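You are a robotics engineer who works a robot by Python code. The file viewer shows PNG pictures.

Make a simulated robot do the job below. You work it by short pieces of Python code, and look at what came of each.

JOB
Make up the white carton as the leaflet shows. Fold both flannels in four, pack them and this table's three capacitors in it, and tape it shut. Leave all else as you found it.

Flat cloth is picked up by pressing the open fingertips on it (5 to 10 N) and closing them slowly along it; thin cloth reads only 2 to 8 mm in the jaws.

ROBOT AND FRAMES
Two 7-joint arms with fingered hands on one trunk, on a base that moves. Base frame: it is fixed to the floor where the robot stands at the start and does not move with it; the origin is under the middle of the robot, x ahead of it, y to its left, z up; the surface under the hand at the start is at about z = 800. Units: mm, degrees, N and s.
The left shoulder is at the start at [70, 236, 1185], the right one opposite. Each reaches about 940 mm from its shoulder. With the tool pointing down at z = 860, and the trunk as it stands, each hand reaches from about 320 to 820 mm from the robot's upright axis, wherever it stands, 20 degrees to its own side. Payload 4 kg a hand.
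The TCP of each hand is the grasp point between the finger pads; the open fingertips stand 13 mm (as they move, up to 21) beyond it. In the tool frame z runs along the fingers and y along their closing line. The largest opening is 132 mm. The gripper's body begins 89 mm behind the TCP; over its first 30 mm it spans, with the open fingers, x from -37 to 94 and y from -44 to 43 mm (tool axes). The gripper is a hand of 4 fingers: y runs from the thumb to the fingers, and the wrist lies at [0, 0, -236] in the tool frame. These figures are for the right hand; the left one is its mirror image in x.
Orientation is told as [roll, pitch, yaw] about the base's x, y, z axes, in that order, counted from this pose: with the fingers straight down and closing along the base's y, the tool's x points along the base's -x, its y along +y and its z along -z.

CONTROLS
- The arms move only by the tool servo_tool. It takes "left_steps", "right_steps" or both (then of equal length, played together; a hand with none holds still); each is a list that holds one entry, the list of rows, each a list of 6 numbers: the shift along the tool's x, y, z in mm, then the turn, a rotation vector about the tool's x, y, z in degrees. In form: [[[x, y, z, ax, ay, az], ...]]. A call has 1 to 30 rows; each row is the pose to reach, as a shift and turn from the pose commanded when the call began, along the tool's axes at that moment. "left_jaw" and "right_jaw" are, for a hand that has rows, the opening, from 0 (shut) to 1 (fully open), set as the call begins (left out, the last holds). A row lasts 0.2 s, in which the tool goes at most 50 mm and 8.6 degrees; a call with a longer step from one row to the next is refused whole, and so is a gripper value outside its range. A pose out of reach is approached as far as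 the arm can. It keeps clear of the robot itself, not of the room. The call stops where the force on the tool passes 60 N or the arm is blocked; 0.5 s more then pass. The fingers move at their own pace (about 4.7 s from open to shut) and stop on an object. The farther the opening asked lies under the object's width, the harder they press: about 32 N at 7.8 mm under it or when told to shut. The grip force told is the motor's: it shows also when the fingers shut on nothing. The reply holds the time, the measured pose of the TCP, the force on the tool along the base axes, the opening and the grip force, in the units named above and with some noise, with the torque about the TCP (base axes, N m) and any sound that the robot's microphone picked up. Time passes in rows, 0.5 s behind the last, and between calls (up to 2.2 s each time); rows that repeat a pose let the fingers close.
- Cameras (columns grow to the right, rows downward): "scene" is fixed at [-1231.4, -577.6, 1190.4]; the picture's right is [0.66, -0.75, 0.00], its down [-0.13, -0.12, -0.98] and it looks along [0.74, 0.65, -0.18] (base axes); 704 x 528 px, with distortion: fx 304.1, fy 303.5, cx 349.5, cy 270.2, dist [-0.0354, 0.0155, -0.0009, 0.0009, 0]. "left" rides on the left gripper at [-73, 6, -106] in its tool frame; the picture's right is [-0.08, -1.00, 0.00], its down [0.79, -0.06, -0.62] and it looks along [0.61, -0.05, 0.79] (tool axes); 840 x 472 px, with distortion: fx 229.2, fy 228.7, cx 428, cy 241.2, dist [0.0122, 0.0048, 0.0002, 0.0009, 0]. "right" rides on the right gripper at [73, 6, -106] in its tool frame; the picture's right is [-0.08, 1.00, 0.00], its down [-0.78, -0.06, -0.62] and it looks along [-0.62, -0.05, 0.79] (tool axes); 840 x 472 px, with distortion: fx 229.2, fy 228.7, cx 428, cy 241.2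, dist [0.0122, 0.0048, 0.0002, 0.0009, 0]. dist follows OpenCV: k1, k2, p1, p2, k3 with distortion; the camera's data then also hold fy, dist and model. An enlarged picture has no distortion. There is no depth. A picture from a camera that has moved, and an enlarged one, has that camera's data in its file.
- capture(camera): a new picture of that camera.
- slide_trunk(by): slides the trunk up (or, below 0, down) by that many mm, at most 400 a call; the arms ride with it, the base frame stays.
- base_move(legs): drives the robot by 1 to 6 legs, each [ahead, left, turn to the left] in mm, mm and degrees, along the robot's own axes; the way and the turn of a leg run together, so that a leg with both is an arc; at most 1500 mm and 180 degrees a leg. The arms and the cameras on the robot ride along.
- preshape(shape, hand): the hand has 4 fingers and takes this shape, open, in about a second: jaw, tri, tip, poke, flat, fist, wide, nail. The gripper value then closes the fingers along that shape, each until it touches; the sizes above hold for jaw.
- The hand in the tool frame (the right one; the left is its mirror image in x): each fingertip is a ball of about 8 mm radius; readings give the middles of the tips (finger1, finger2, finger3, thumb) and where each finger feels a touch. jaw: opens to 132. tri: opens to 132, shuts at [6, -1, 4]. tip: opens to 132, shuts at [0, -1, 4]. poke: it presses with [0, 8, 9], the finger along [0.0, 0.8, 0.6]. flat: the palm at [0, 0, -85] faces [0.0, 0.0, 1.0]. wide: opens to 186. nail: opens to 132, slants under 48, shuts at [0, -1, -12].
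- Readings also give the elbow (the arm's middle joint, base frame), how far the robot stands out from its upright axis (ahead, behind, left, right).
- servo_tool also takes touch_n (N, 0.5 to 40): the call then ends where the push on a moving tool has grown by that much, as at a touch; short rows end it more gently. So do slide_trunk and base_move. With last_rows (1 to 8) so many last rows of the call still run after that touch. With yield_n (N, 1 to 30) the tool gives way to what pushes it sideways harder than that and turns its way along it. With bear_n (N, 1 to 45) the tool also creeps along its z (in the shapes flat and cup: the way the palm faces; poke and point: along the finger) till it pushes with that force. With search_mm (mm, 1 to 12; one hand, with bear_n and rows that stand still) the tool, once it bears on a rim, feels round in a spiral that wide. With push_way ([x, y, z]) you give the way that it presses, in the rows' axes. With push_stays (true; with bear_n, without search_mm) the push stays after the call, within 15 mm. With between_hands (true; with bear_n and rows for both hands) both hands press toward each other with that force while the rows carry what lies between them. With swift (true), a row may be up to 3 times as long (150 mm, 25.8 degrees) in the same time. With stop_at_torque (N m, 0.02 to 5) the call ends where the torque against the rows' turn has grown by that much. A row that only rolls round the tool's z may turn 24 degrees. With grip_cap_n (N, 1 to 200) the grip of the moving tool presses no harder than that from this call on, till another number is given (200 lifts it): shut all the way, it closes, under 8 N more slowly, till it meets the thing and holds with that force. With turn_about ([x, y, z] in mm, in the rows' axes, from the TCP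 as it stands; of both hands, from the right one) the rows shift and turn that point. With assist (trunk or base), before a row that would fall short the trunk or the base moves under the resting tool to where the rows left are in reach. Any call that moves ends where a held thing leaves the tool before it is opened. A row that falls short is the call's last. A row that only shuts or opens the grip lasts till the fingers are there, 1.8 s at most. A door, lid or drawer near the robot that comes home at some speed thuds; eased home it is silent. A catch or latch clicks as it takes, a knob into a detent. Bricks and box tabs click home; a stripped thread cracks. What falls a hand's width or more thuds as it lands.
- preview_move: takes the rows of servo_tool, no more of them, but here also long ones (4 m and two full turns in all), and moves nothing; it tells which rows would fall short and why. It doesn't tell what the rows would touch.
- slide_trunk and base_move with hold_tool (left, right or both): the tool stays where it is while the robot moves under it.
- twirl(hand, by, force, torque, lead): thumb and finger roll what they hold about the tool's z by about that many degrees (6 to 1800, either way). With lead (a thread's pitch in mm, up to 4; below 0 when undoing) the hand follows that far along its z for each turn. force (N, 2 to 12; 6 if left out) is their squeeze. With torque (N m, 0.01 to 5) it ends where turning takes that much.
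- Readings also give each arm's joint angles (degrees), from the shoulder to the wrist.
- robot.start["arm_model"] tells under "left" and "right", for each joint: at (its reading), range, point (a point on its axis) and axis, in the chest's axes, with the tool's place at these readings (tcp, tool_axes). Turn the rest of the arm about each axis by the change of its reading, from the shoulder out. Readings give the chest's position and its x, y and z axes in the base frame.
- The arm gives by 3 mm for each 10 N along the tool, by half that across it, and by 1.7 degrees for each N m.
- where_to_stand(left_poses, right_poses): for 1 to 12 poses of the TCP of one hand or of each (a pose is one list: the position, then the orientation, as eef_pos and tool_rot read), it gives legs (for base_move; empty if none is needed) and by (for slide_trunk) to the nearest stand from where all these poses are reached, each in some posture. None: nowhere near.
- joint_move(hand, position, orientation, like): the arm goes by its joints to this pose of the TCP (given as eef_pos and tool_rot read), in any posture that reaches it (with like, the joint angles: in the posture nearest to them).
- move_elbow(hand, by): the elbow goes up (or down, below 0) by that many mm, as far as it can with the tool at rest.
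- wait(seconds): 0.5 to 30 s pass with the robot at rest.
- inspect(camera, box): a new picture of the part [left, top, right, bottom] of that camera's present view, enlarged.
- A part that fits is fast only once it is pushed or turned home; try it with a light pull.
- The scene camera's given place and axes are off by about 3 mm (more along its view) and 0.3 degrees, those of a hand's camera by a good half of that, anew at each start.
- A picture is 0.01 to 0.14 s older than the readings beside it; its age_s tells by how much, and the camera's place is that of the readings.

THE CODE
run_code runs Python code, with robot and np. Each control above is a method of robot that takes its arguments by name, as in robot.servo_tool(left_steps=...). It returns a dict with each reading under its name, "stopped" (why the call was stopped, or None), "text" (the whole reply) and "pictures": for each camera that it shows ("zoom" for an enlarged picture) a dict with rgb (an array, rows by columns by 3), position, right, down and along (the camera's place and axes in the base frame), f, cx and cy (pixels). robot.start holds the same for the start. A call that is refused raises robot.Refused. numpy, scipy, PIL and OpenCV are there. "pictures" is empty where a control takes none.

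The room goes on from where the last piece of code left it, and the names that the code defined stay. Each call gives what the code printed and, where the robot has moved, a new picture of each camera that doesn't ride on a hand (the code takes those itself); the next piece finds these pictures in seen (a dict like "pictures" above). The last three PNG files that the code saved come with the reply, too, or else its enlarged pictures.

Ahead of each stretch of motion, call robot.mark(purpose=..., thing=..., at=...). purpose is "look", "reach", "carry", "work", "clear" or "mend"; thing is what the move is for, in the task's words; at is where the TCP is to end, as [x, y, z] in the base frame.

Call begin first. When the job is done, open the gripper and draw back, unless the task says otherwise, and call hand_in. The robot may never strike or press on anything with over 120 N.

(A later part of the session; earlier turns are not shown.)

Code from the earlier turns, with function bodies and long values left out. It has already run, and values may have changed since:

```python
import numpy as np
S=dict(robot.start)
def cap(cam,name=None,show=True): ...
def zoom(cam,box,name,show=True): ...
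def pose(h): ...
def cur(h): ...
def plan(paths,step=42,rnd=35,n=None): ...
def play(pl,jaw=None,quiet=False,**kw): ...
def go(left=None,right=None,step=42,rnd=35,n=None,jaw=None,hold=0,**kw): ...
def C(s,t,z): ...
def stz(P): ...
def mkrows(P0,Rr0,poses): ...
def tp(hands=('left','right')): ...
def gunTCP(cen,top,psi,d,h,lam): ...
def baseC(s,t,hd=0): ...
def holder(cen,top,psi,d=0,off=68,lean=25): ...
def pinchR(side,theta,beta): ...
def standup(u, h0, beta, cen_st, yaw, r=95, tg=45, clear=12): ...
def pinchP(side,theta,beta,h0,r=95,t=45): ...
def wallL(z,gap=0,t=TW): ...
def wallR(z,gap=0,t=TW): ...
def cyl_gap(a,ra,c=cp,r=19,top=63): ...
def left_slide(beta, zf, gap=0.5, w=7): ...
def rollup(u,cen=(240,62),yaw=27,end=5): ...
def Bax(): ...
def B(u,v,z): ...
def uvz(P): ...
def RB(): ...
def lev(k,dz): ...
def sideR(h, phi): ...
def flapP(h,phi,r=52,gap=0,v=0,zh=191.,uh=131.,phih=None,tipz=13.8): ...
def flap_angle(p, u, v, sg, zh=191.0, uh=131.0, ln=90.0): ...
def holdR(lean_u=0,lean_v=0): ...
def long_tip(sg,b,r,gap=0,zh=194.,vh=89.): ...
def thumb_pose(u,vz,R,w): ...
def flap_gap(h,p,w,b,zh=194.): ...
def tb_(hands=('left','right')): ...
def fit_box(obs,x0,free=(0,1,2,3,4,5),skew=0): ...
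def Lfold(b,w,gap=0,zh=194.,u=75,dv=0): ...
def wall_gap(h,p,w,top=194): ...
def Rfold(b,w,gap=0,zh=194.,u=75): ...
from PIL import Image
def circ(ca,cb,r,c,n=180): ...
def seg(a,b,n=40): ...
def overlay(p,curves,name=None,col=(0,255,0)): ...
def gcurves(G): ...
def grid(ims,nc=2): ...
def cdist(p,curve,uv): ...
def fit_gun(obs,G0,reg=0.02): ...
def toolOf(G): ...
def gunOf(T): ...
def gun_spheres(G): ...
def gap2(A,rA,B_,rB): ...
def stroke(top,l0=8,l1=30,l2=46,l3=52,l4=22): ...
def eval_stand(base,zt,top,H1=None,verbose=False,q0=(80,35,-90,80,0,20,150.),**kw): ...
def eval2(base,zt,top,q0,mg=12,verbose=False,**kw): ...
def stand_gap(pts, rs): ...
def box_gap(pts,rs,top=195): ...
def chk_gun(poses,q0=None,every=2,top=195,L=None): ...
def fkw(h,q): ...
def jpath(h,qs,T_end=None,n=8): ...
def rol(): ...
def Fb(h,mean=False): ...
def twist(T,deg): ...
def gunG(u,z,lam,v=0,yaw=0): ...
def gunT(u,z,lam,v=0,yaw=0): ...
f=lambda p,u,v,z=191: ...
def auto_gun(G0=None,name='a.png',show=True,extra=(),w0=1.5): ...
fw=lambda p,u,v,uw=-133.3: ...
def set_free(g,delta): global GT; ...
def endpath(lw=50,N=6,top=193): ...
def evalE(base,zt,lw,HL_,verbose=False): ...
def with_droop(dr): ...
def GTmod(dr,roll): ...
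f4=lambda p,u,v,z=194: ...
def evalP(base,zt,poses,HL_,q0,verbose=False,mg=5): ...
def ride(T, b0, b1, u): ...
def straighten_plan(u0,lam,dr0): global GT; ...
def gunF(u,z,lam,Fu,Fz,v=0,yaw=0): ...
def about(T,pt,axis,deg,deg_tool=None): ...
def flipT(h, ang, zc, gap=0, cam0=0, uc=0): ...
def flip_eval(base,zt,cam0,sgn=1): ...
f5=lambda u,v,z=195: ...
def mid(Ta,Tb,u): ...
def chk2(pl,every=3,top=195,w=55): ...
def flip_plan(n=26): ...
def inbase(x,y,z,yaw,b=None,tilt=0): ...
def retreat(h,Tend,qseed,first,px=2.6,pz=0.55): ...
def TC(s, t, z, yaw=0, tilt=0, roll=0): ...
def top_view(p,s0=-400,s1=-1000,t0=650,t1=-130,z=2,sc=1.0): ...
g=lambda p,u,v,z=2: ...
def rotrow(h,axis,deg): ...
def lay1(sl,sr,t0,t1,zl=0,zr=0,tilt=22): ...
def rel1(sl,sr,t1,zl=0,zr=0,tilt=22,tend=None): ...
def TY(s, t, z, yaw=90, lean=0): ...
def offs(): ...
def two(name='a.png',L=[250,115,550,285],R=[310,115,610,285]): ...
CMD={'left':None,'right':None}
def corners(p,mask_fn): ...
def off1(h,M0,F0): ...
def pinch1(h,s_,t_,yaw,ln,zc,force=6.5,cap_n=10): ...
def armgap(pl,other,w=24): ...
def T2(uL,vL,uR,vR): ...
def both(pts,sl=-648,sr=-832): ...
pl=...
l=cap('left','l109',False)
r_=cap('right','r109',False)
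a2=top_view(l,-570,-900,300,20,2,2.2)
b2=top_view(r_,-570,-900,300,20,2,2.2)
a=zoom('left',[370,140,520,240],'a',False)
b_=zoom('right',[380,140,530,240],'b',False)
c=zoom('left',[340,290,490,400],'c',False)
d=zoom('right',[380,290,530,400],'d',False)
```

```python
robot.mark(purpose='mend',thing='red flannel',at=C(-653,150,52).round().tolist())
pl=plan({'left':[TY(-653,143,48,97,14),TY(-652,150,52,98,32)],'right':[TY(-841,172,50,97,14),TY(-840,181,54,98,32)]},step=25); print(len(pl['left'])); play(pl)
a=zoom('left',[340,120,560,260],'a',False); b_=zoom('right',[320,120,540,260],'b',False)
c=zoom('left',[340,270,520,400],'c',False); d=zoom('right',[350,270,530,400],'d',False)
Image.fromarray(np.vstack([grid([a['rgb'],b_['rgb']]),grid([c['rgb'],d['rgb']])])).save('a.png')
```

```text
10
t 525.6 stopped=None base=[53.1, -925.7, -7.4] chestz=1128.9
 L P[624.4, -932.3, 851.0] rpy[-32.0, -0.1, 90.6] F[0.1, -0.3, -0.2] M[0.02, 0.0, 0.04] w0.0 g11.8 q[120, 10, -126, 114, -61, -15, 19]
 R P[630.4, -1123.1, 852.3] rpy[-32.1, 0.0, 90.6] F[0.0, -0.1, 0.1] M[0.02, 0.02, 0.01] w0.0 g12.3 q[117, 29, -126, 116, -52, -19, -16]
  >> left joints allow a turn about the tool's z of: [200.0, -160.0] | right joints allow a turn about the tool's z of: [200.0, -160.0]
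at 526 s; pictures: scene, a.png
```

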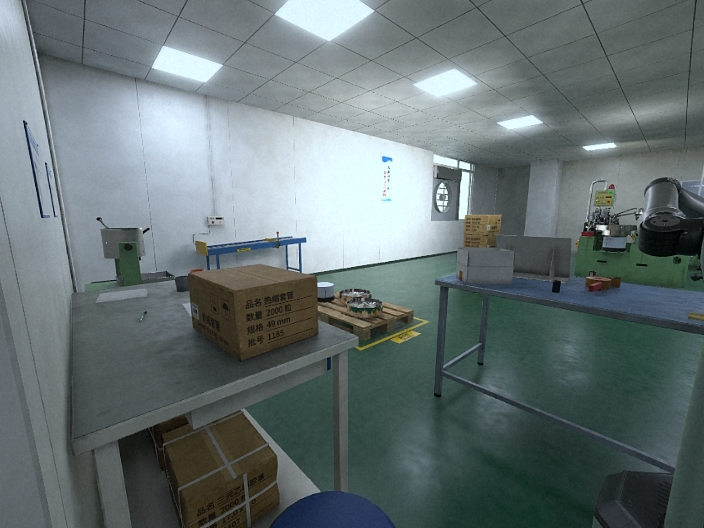

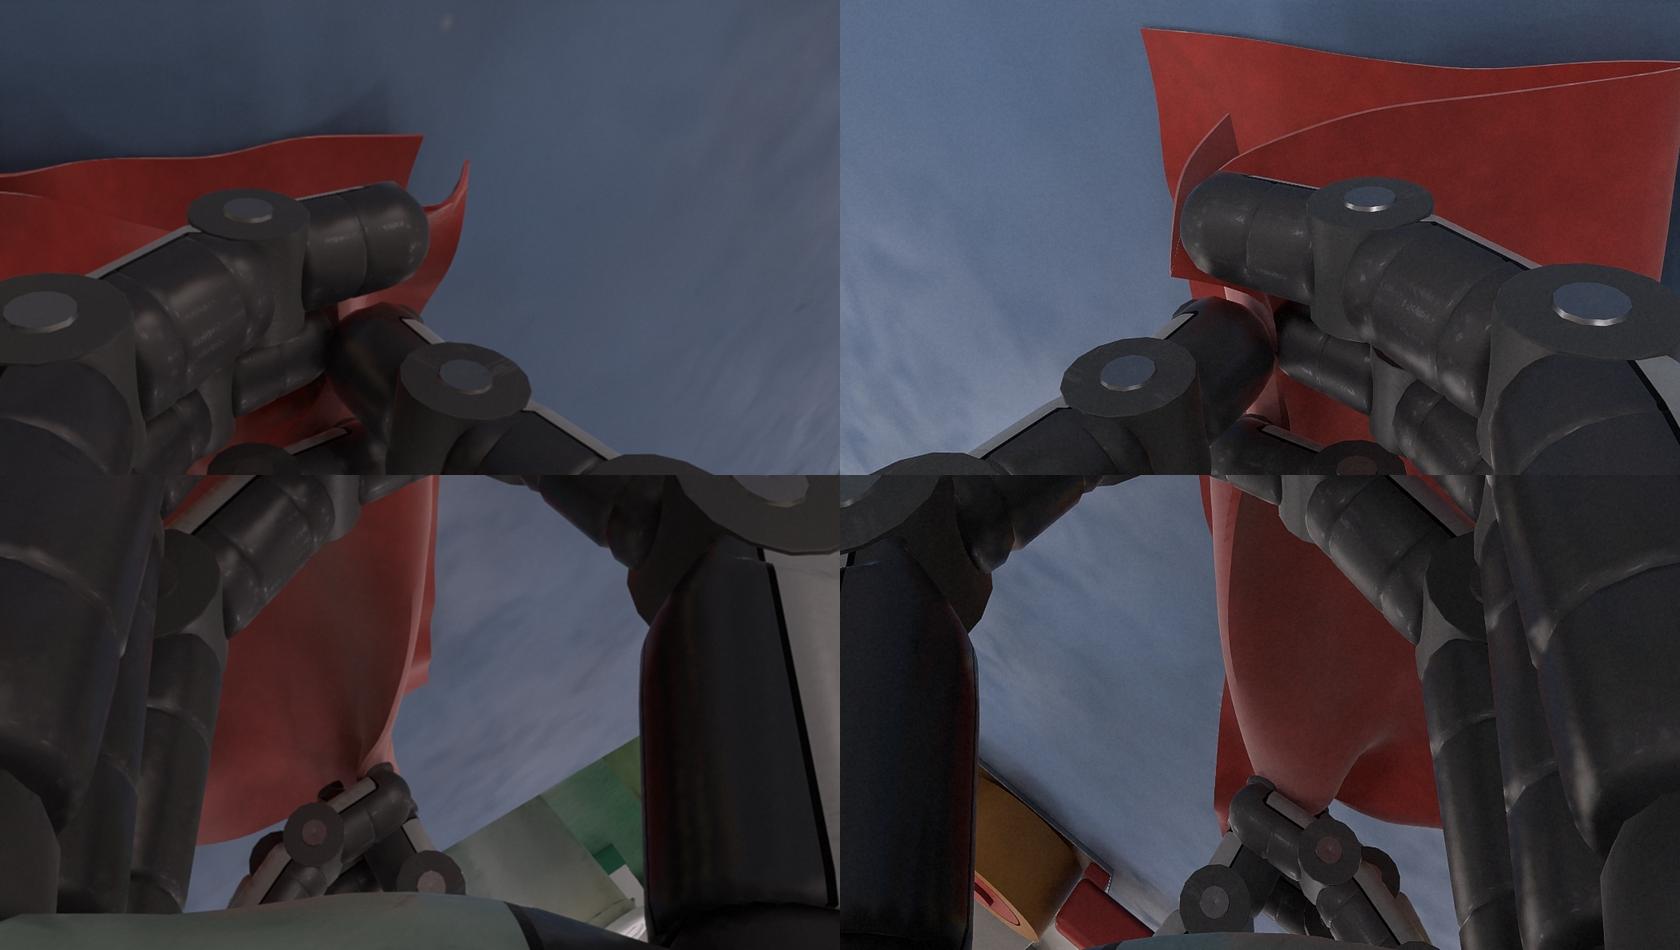

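```python
print(g(a,423,136), g(b_,302,30))
l=cap('left','l110',False); r_=cap('right','r110',False)
a2=top_view(l,-570,-900,300,20,2,2.2); b2=top_view(r_,-570,-900,300,20,2,2.2)
Image.fromarray(grid([a2,b2])).save('tv.png')
```

```text
[-629.7  198.     2. ] [-868.8  241.7    2. ]
at 526 s; pictures: tv.png
```

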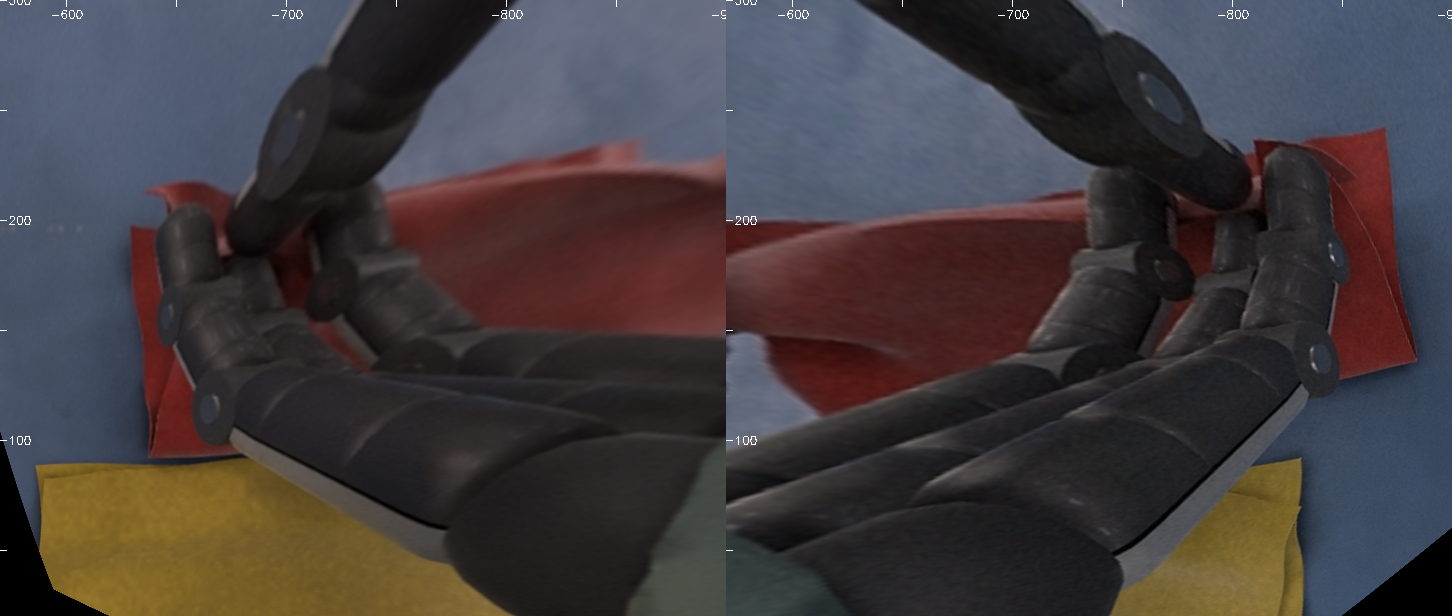

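```python
robot.mark(purpose='work',thing='red flannel',at=C(-660,141,21).round().tolist())
pl=plan({'left':[TY(-657,158,38,100,33),TY(-659,149,26,100,32),TY(-660,140,20,100,30)],'right':[TY(-842,200,39,100,33),TY(-844,190,27,100,32),TY(-845,180,21,100,30)]},n=7,rnd=8); play(pl)
a=zoom('left',[300,120,560,280],'a',False); b_=zoom('right',[320,120,580,280],'b',False)
c=zoom('left',[340,270,520,400],'c',False); d=zoom('right',[350,270,530,400],'d',False)
Image.fromarray(np.vstack([grid([a['rgb'],b_['rgb']]),grid([c['rgb'],d['rgb']])])).save('a.png')
```

```text
t 527.3 stopped=None base=[53.1, -925.7, -7.4] chestz=1129.2
 L P[613.3, -939.1, 818.6] rpy[-30.0, -0.2, 92.8] F[0.3, -0.7, 0.1] M[0.04, -0.01, 0.04] w0.0 g12.1 q[116, 7, -127, 112, -61, -15, 22]
 R P[629.1, -1127.0, 819.2] rpy[-30.4, -0.2, 92.6] F[0.4, -0.1, 1.7] M[0.04, 0.06, 0.03] w0.0 g12.5 q[111, 31, -124, 114, -51, -20, -23]
  >> left joints allow a turn about the tool's z of: [200.0, -150.0] | right joints allow a turn about the tool's z of: [200.0, -160.0]
at 527 s; pictures: scene, a.png
```

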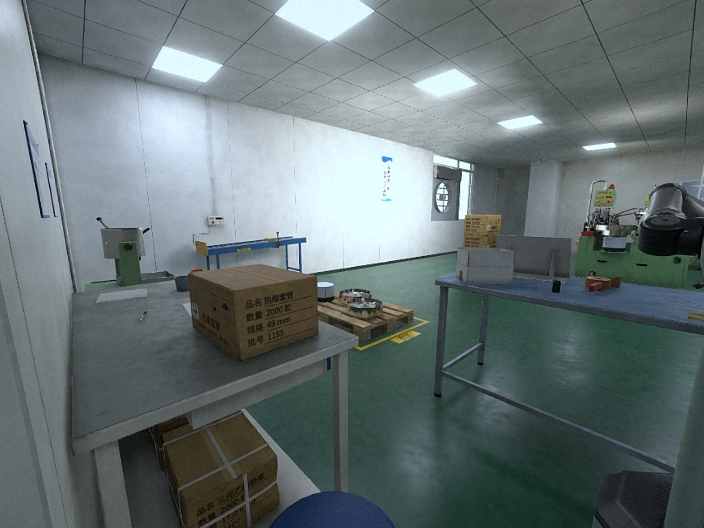

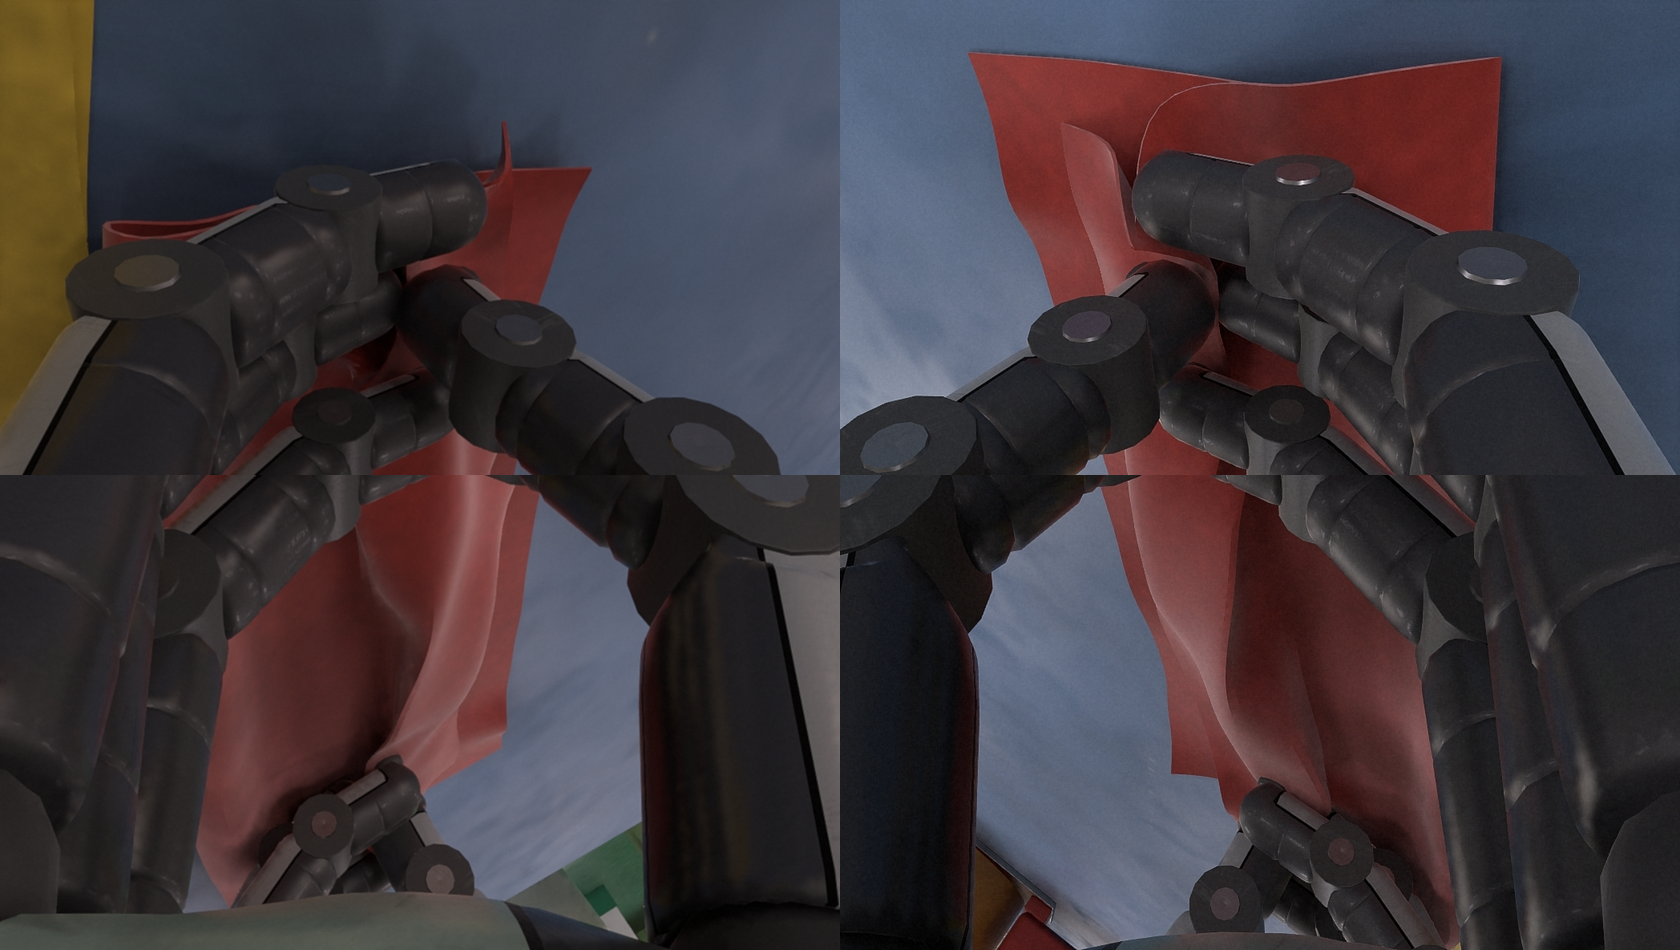

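```python
robot.mark(purpose='clear',thing='red flannel',at=C(-640,140,115).round().tolist())
L=[TY(-660,141,20,100,28),TY(-659.5,143,20.5,100,22),TY(-659,146,21,100,16),TY(-658.5,149,21,100,10),TY(-658,152,21,100,5),TY(-658,154,23,100,2)]
Rr=[TY(-845,181,21.5,100,28),TY(-844.5,184,22,100,22),TY(-844,187,22.5,100,16),TY(-843.5,190,22.5,100,10),TY(-843,194,22.5,100,5),TY(-843,196,24,100,2)]
play({'left':L,'right':Rr},jaw={'left':26/132,'right':26/132},quiet=True)
go(left=[TY(-655,152,55,100,0),TY(-630,130,115,108,0)],right=[TY(-846,196,55,100,0),TY(-872,180,115,88,0)],step=35)
l=cap('left','l111',False); r_=cap('right','r111',False)
two('a.png',L=[240,100,580,360],R=[280,100,620,360])
a2=top_view(l,-550,-930,300,-80,2,2.0); b2=top_view(r_,-550,-930,300,-80,2,2.0)
Image.fromarray(grid([a2,b2])).save('tv.png')
```

```text
t 531.1 stopped=None base=[53.1, -925.7, -7.4] chestz=1129.6
 L P[606.5, -907.9, 914.1] rpy[-0.2, -0.2, 100.9] F[0.1, -0.3, -0.1] M[0.05, 0.0, 0.01] w25.2 g0.0 q[123, 16, -121, 96, -66, 29, 5]
 R P[625.2, -1154.1, 913.4] rpy[-0.1, -0.2, 80.7] F[-0.1, 0.0, -0.3] M[0.01, -0.01, -0.01] w26.8 g0.0 q[119, 22, -120, 85, -73, 28, -28]
  >> left joints allow a turn about the tool's z of: [190.0, -170.0] | right joints allow a turn about the tool's z of: [200.0, -160.0]
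at 531 s; pictures: scene, a.png, tv.png
```

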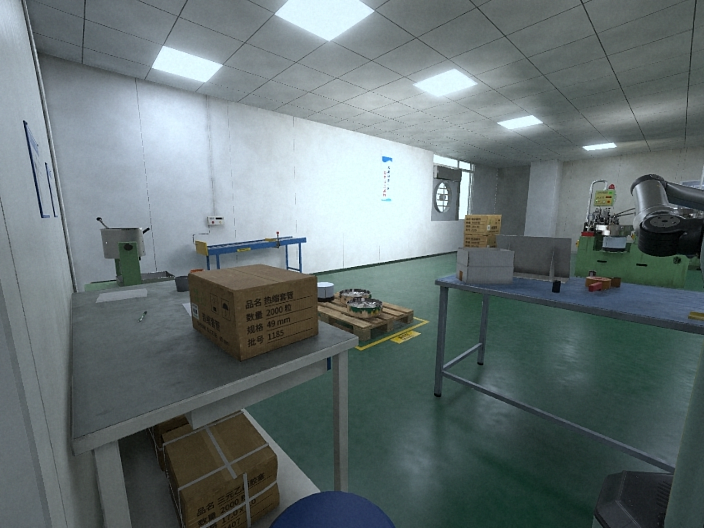

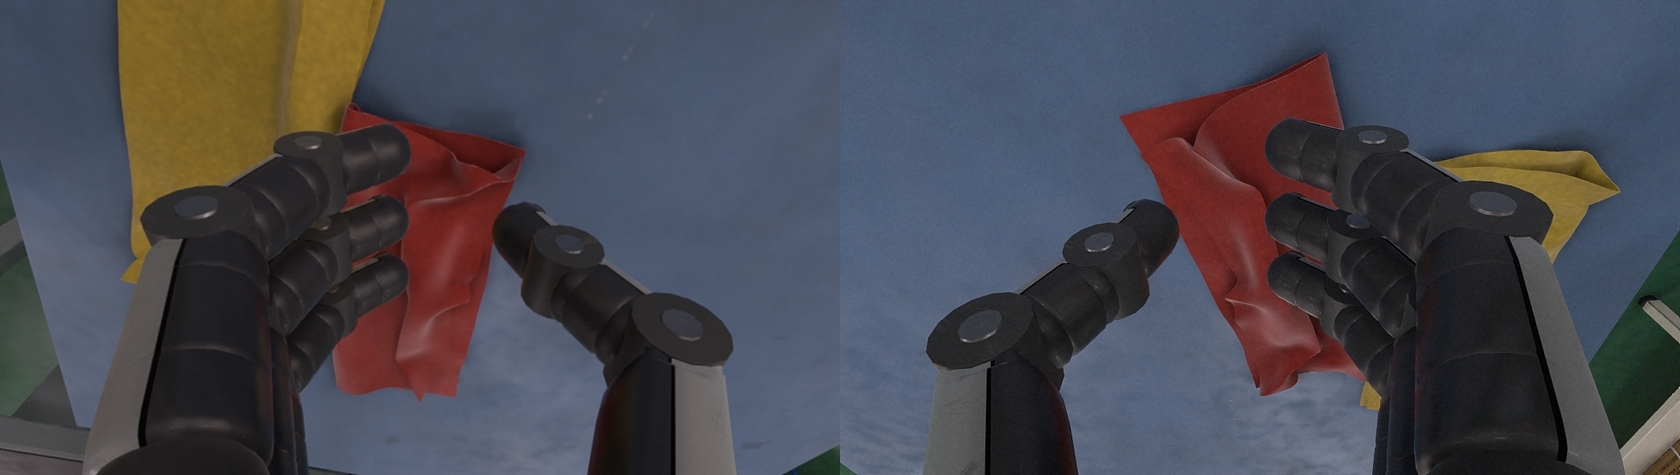

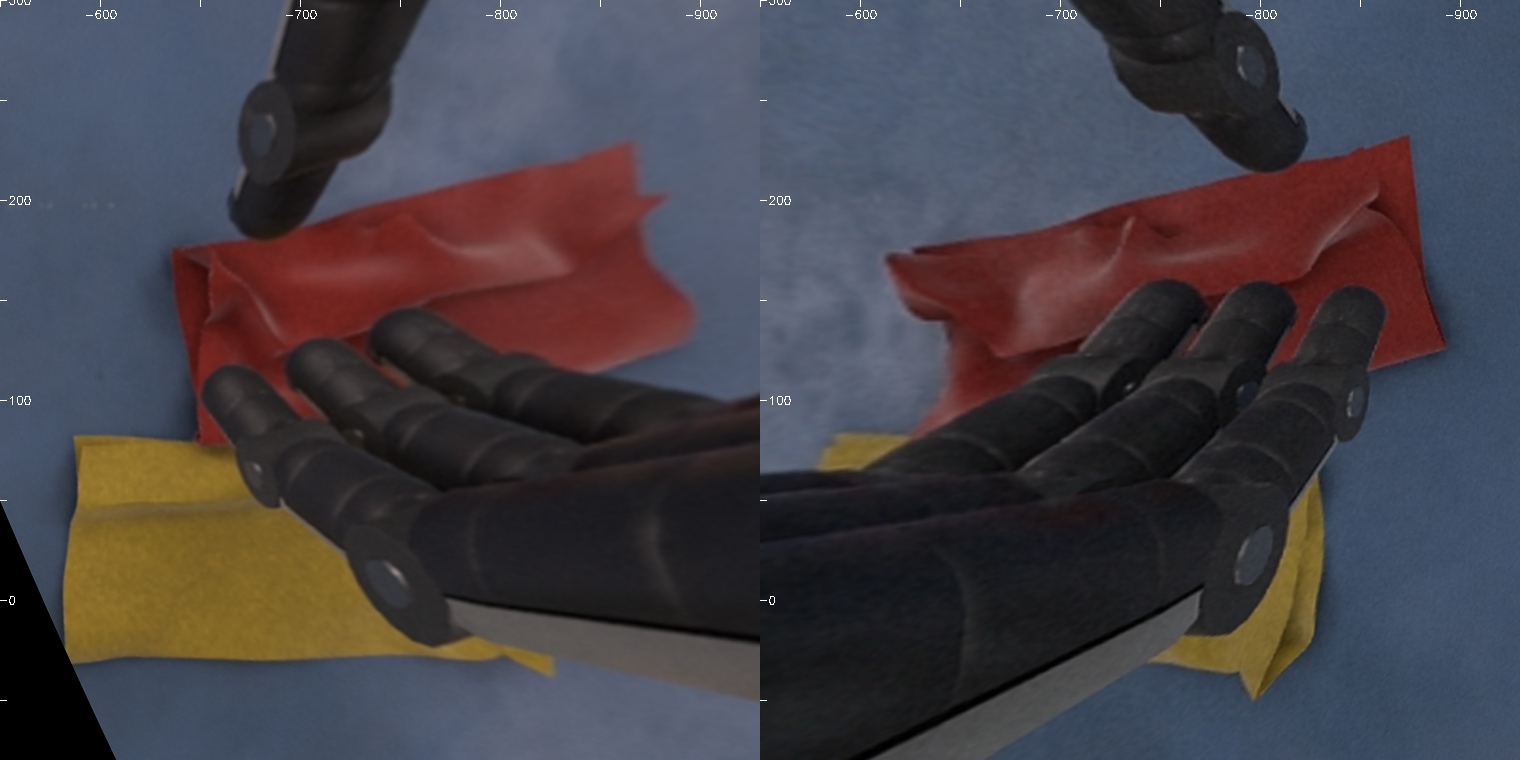

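```python
a=zoom('left',[350,140,480,260],'a',False); b_=zoom('right',[370,120,500,240],'b',False)
c=zoom('left',[360,230,460,330],'c',False); d=zoom('right',[410,230,520,330],'d',False)
Image.fromarray(np.vstack([grid([a['rgb'],b_['rgb']]),grid([c['rgb'],d['rgb']])])).save('a.png')
```

```text
at 531 s; pictures: a.png
```

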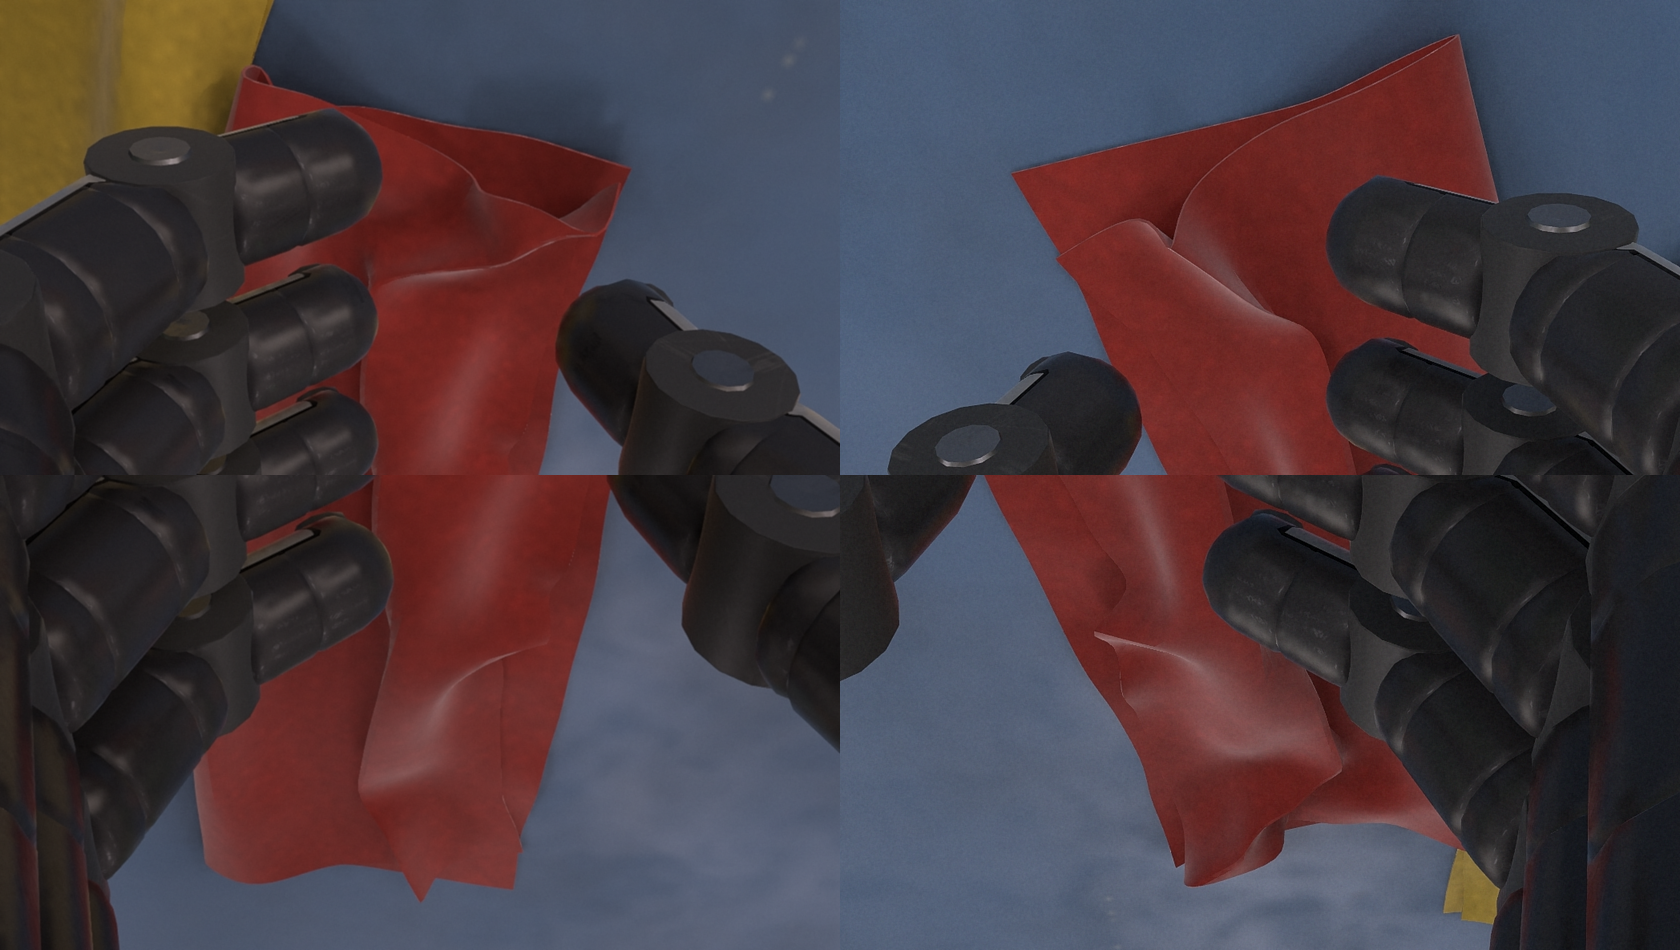

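```python
for u,v in[(620,185),(603,230),(555,345),(535,410),(510,455),(370,285),(362,400),(470,175),(630,170),(243,68)]: print('L',u,v,g(a,u,v,6),g(a,u,v,16))
for u,v in[(1060,258),(1095,320),(1150,335),(1195,395),(1230,455),(1013,173),(1140,220),(1300,325),(1350,460),(1460,36)]: print('R',u,v,g(b_,u-840,v,6),g(b_,u-840,v,16))
a2=top_view(a,-620,-780,230,70,6,4.5); b2=top_view(b_,-740,-900,260,100,6,4.5)
Image.fromarray(grid([a2,b2])).save('tv.png')
```

```text
L 620 185 [-639.1  174.7    6. ] [-635.5  171.3   16. ]
L 603 230 [-652.1  176.6    6. ] [-647.9  173.1   16. ]
L 555 345 [-690.1  181.     6. ] [-684.2  177.3   16. ]
L 535 410 [-714.2  185.8    6. ] [-707.2  181.9   16. ]
L 510 455 [-733.8  186.2    6. ] [-725.9  182.3   16. ]
L 370 285 [-691.6  125.1    6. ] [-685.6  123.9   16. ]
L 362 400 [-730.7  135.7    6. ] [-722.9  134.1   16. ]
L 470 175 [-651.3  138.2    6. ] [-647.2  136.4   16. ]
L 630 170 [-634.5  175.1    6. ] [-631.2  171.6   16. ]
L 243 68 [-647.    78.5    6. ] [-643.1   79.5   16. ]
R 1060 258 [-852.4  224.8    6. ] [-856.7  222.3   16. ]
R 1095 320 [-834.1  219.6    6. ] [-839.2  217.3   16. ]
R 1150 335 [-828.   205.8    6. ] [-833.4  204.2   16. ]
R 1195 395 [-807.6  196.5    6. ] [-814.   195.2   16. ]
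R 1230 455 [-785.6  189.1    6. ] [-793.   188.2   16. ]
R 1013 173 [-874.9  231.     6. ] [-878.2  228.2   16. ]
R 1140 220 [-860.   202.9    6. ] [-863.9  201.3   16. ]
R 1300 325 [-826.5  165.5    6. ] [-832.   165.7   16. ]
R 1350 460 [-779.7  153.8    6. ] [-787.4  154.5   16. ]
R 1460 36 [-893.3  126.     6. ] [-895.8  128.    16. ]
at 531 s; pictures: tv.png
```

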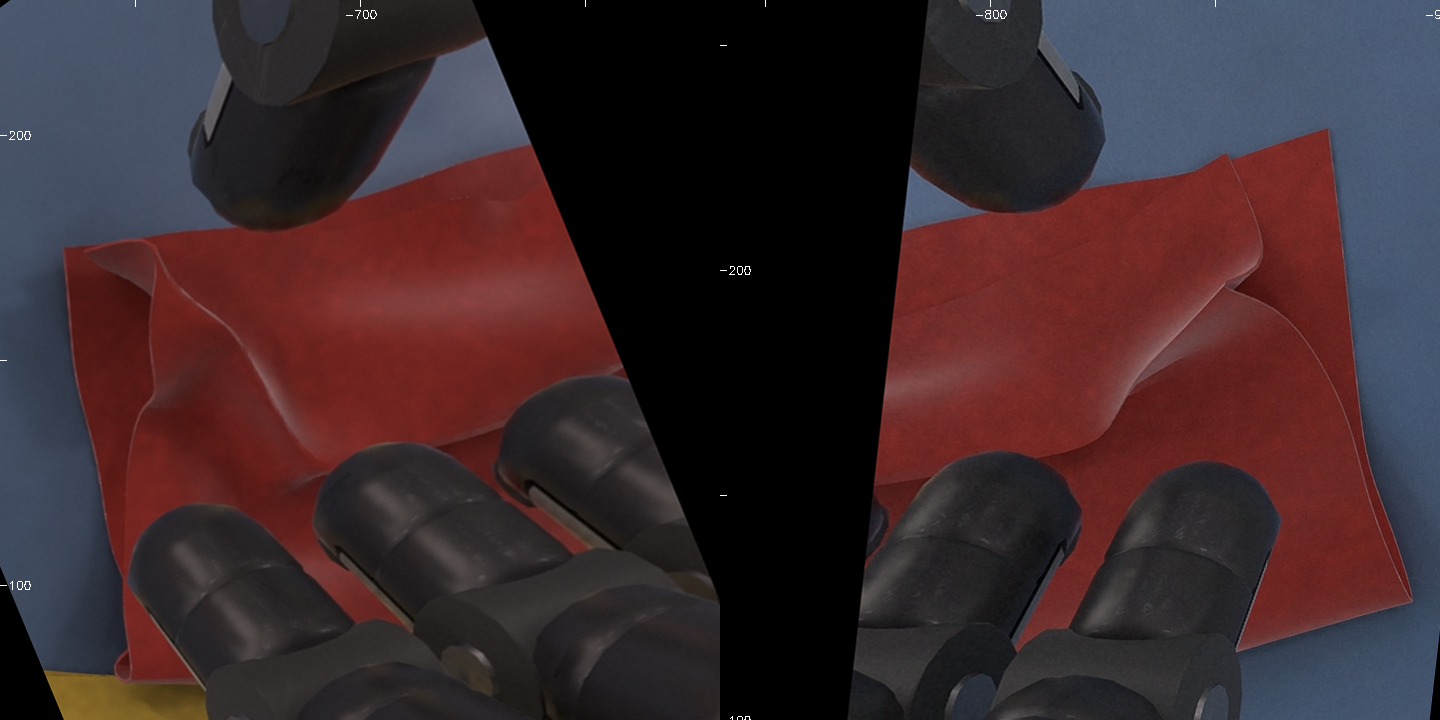

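```python
robot.mark(purpose='mend',thing='red flannel',at=C(-676,148,17).round().tolist())
CMD['left']=None; CMD['right']=None
PL=(-676,148); PR=(-843,182)
pl=plan({'left':[TY(-672,146,55,101,-0.6),TY(*PL,28,100,-0.6)],'right':[TY(-846,182,55,104,-1),TY(*PR,29,106,-1)]},step=30)
play(pl,jaw={'left':20/132,'right':20/132},quiet=True)
ML=np.array(S['left_moment']); FL=S['left_force'][2]; MR=np.array(S['right_moment']); FR=S['right_force'][2]
play({'left':[TY(*PL,z_,100,-0.6) for z_ in(22,18.5,17.5,17.5,17.5)],'right':[TY(*PR,z_,106,-1) for z_ in(23,20,19,19,19)]},bear_n=6)
tp(); print(off1('left',ML,FL),off1('right',MR,FR))
two('a.png',L=[300,120,560,300],R=[320,120,580,300])
```

```text
t 534.7 stopped=None base=[53.1, -925.7, -7.4] chestz=1129.4
 L P[619.9, -957.2, 813.7] rpy[0.6, 0.4, 92.5] F[0.2, 0.2, 6.1] M[0.0, -0.09, 0.03] w20.0 g0.2 q[112, 7, -126, 86, -58, 24, -2]
 R P[633.0, -1127.0, 815.7] rpy[0.8, 0.0, 98.4] F[0.1, -0.6, 7.2] M[0.0, -0.08, -0.02] w20.0 g0.0 q[109, 16, -124, 81, -65, 23, -42]
  >> left_mean force: [0.22, 0.03, 5.37] | right_mean force: [-0.36, -0.53, 8.28] | left joints allow a turn about the tool's z of: [180.0, -180.0] | right joints allow a turn about the tool's z of: [220.0, -140.0]
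  left [-676.8  149.    15.2] [[-657.4, 127.4, 10.4], [-680.2, 131.6, 10.4], [-702.9, 134.9, 10.3], [-673.8, 168.2, 12.2]]
  right [-843.6  183.4   17.2] [[-870.3, 171.9, 13.0], [-848.0, 166.4, 12.6], [-826.0, 160.0, 12.8], [-839.0, 201.3, 14.7]]
(10.135112849894865, -2.8938963410217258) (14.350731756877485, -3.4195329400381302)
at 535 s; pictures: scene, a.png
```

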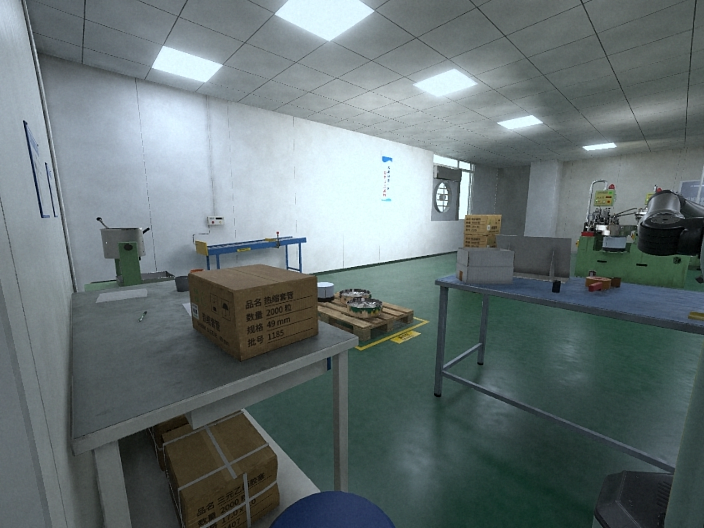

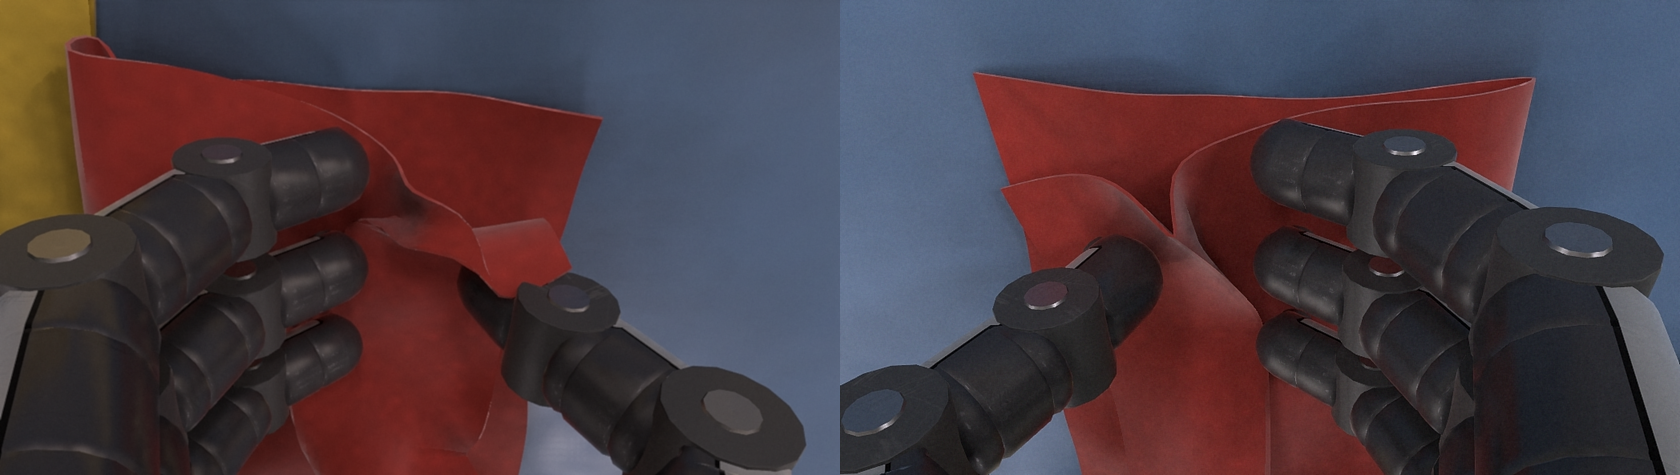

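```python
sl,tl,zl=stz(pose('left')[0]); sr,tr,zr=stz(pose('right')[0])
r=play({'left':[TY(sl,tl,zl-0.5,100,-0.1)]*7,'right':[TY(sr,tr,zr-0.5,106,-0.3)]*7},jaw={'left':0,'right':0},bear_n=6,grip_cap_n=12); tp()
go(left=[TY(-672,152,60,98,0)],right=[TY(-842,180,60,100,0)],step=22)
two('a.png',L=[240,100,580,360],R=[280,100,620,360])
```

```text
t 536.7 stopped=None base=[53.1, -925.7, -7.4] chestz=1129.3
 L P[620.4, -957.0, 813.7] rpy[0.0, -0.2, 92.9] F[0.5, -0.4, 5.3] M[0.02, -0.04, 0.02] w0.0 g12.0 q[112, 7, -126, 86, -59, 24, -1]
 R P[632.5, -1126.4, 815.9] rpy[0.5, -0.1, 98.9] F[0.6, 0.0, 4.9] M[0.03, 0.0, 0.0] w0.0 g12.4 q[110, 16, -124, 82, -65, 23, -42]
  >> left_mean force: [0.07, -0.14, 6.35] | right_mean force: [-0.37, 0.27, 6.03] | left joints allow a turn about the tool's z of: [180.0, -180.0] | right joints allow a turn about the tool's z of: [220.0, -140.0]
  left [-676.5  149.5   15.2] [[-653.6, 144.9, 12.0], [-677.4, 142.1, 9.2], [-699.3, 155.8, 12.4], [-674.9, 160.1, 11.3]]
  right [-843.1  182.9   17.4] [[-864.5, 189.4, 15.0], [-845.6, 176.0, 11.2], [-819.9, 178.4, 14.8], [-841.1, 191.1, 14.1]]
t 538.0 stopped=None base=[53.1, -925.7, -7.4] chestz=1129.1
 L P[622.8, -952.4, 856.8] rpy[0.2, -0.2, 90.8] F[-0.2, -0.1, 0.0] M[0.01, -0.06, 0.02] w0.0 g12.0 q[117, 8, -124, 87, -62, 28, -4]
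 R P[629.0, -1125.2, 856.9] rpy[-0.1, 0.0, 93.2] F[0.1, 0.1, -0.1] M[0.0, 0.03, 0.0] w0.0 g11.9 q[113, 18, -121, 84, -69, 24, -36]
  >> left joints allow a turn about the tool's z of: [180.0, -180.0] | right joints allow a turn about the tool's z of: [210.0, -150.0]
at 538 s; pictures: scene, a.png
```

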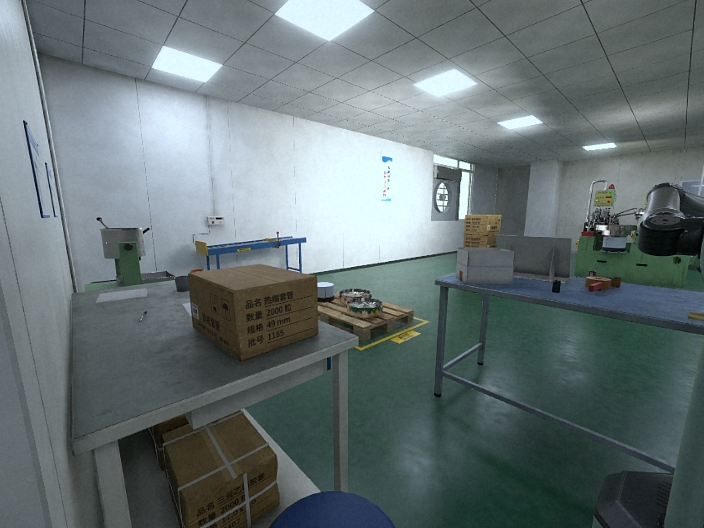

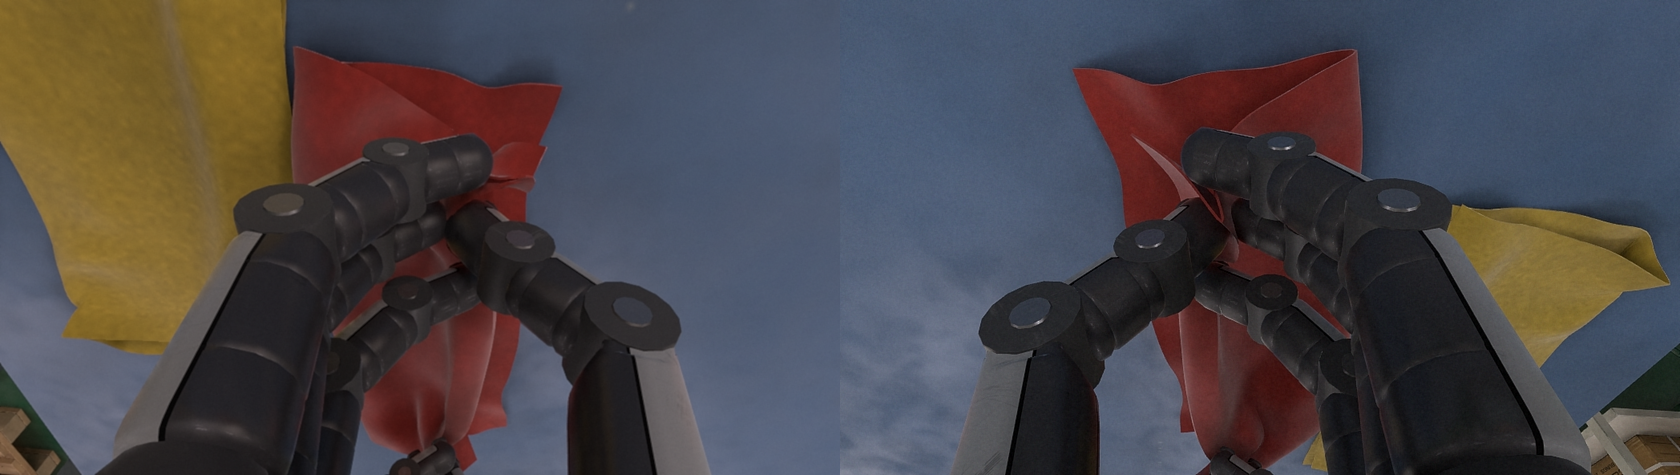

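```python
robot.mark(purpose='mend',thing='red flannel',at=C(-661,135,245).round().tolist())
pl=plan({'left':[TY(-666,125,130,94,0),TY(-661,132,245,90,4)],'right':[TY(-842,140,130,94,0),TY(-840,132,245,90,4)]},step=36)
print([round(float(np.linalg.norm(a_[0]-b__[0]))) for a_,b__ in zip(pl['left'],pl['right'])])
r=robot.preview_move(left_steps=[mkrows(*cur('left'),pl['left'])],right_steps=[mkrows(*cur('right'),pl['right'])]); print(r['text'].split('\n')[0])
if r['text'].startswith('every'):
    play(pl)
    two('a.png',L=[280,60,560,360],R=[300,60,580,360])
```

```text
[173, 174, 176, 177, 178, 178, 179, 179]
every row is in reach
t 540.5 stopped=None base=[53.1, -925.7, -7.4] chestz=1130.4
 L P[604.9, -939.4, 1041.6] rpy[-3.7, -0.1, 83.0] F[-0.1, -0.2, 0.0] M[-0.01, -0.02, 0.02] w0.0 g12.3 q[137, 11, -120, 90, -70, 42, -15]
 R P[582.1, -1116.9, 1041.7] rpy[-4.1, 0.2, 83.0] F[0.0, 0.1, -0.1] M[0.0, 0.0, -0.01] w0.0 g11.9 q[138, 19, -122, 95, -72, 40, -21]
  >> left joints allow a turn about the tool's z of: [170.0, -190.0] | right joints allow a turn about the tool's z of: [190.0, -160.0]
at 541 s; pictures: scene, a.png
```

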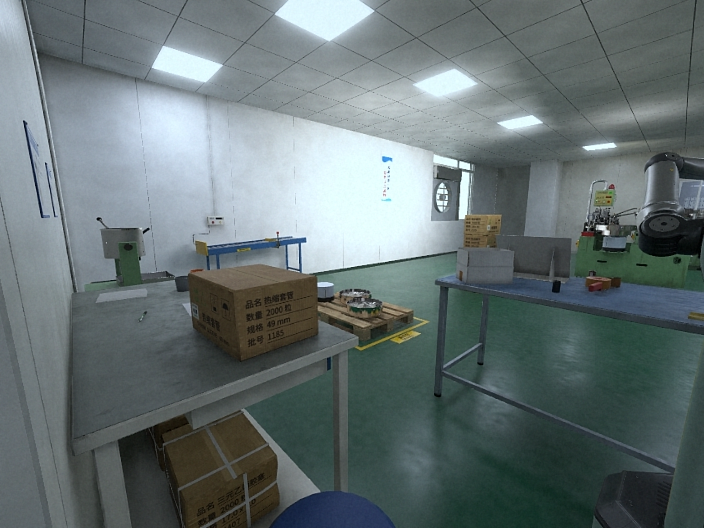

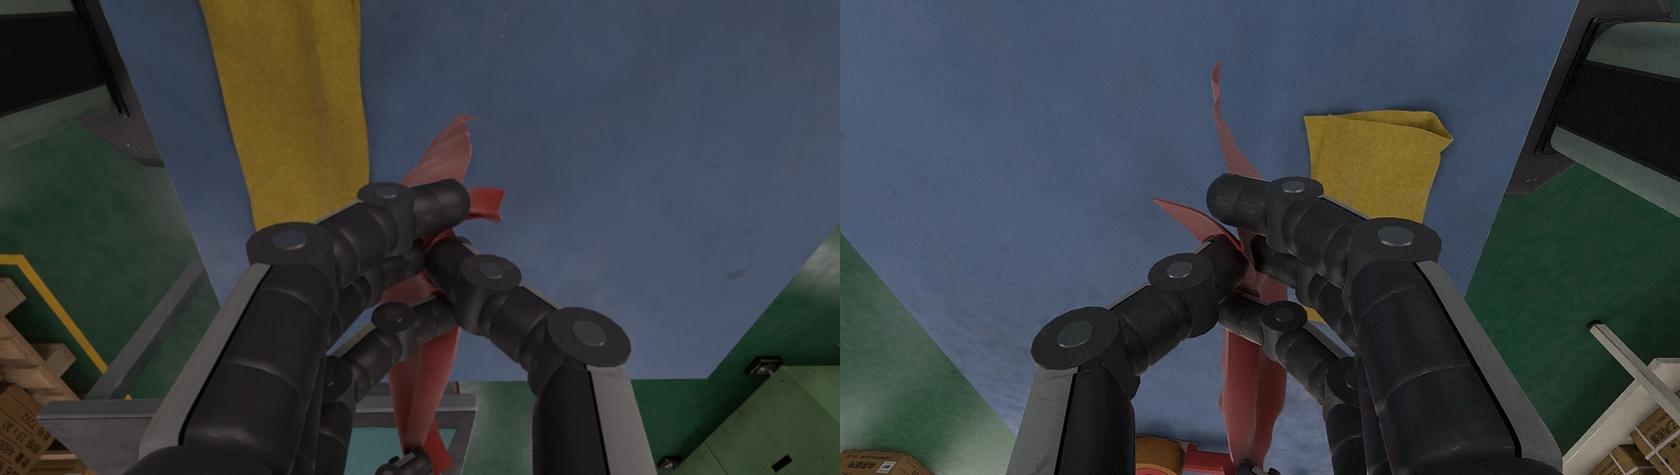

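```python
a=zoom('left',[385,120,475,200],'a',False); b_=zoom('right',[385,85,475,185],'b',False)
c=zoom('left',[380,210,460,370],'c',False); d=zoom('right',[400,210,480,370],'d',False)
Image.fromarray(np.vstack([grid([a['rgb'],b_['rgb']]),grid([c['rgb'],d['rgb']])])).save('a.png')
l=cap('left','l112',False); r_=cap('right','r112',False)
for z_ in(25,40,55):
    print(z_,g(l,436.5,134.5,z_),g(r_,426,99,z_))
```

```text
25 [-662.9  156.9   25. ] [-878.7  146.1   25. ]
40 [-659.4  155.1   40. ] [-880.3  144.8   40. ]
55 [-656.   153.3   55. ] [-881.9  143.5   55. ]
at 542 s; pictures: a.png
```

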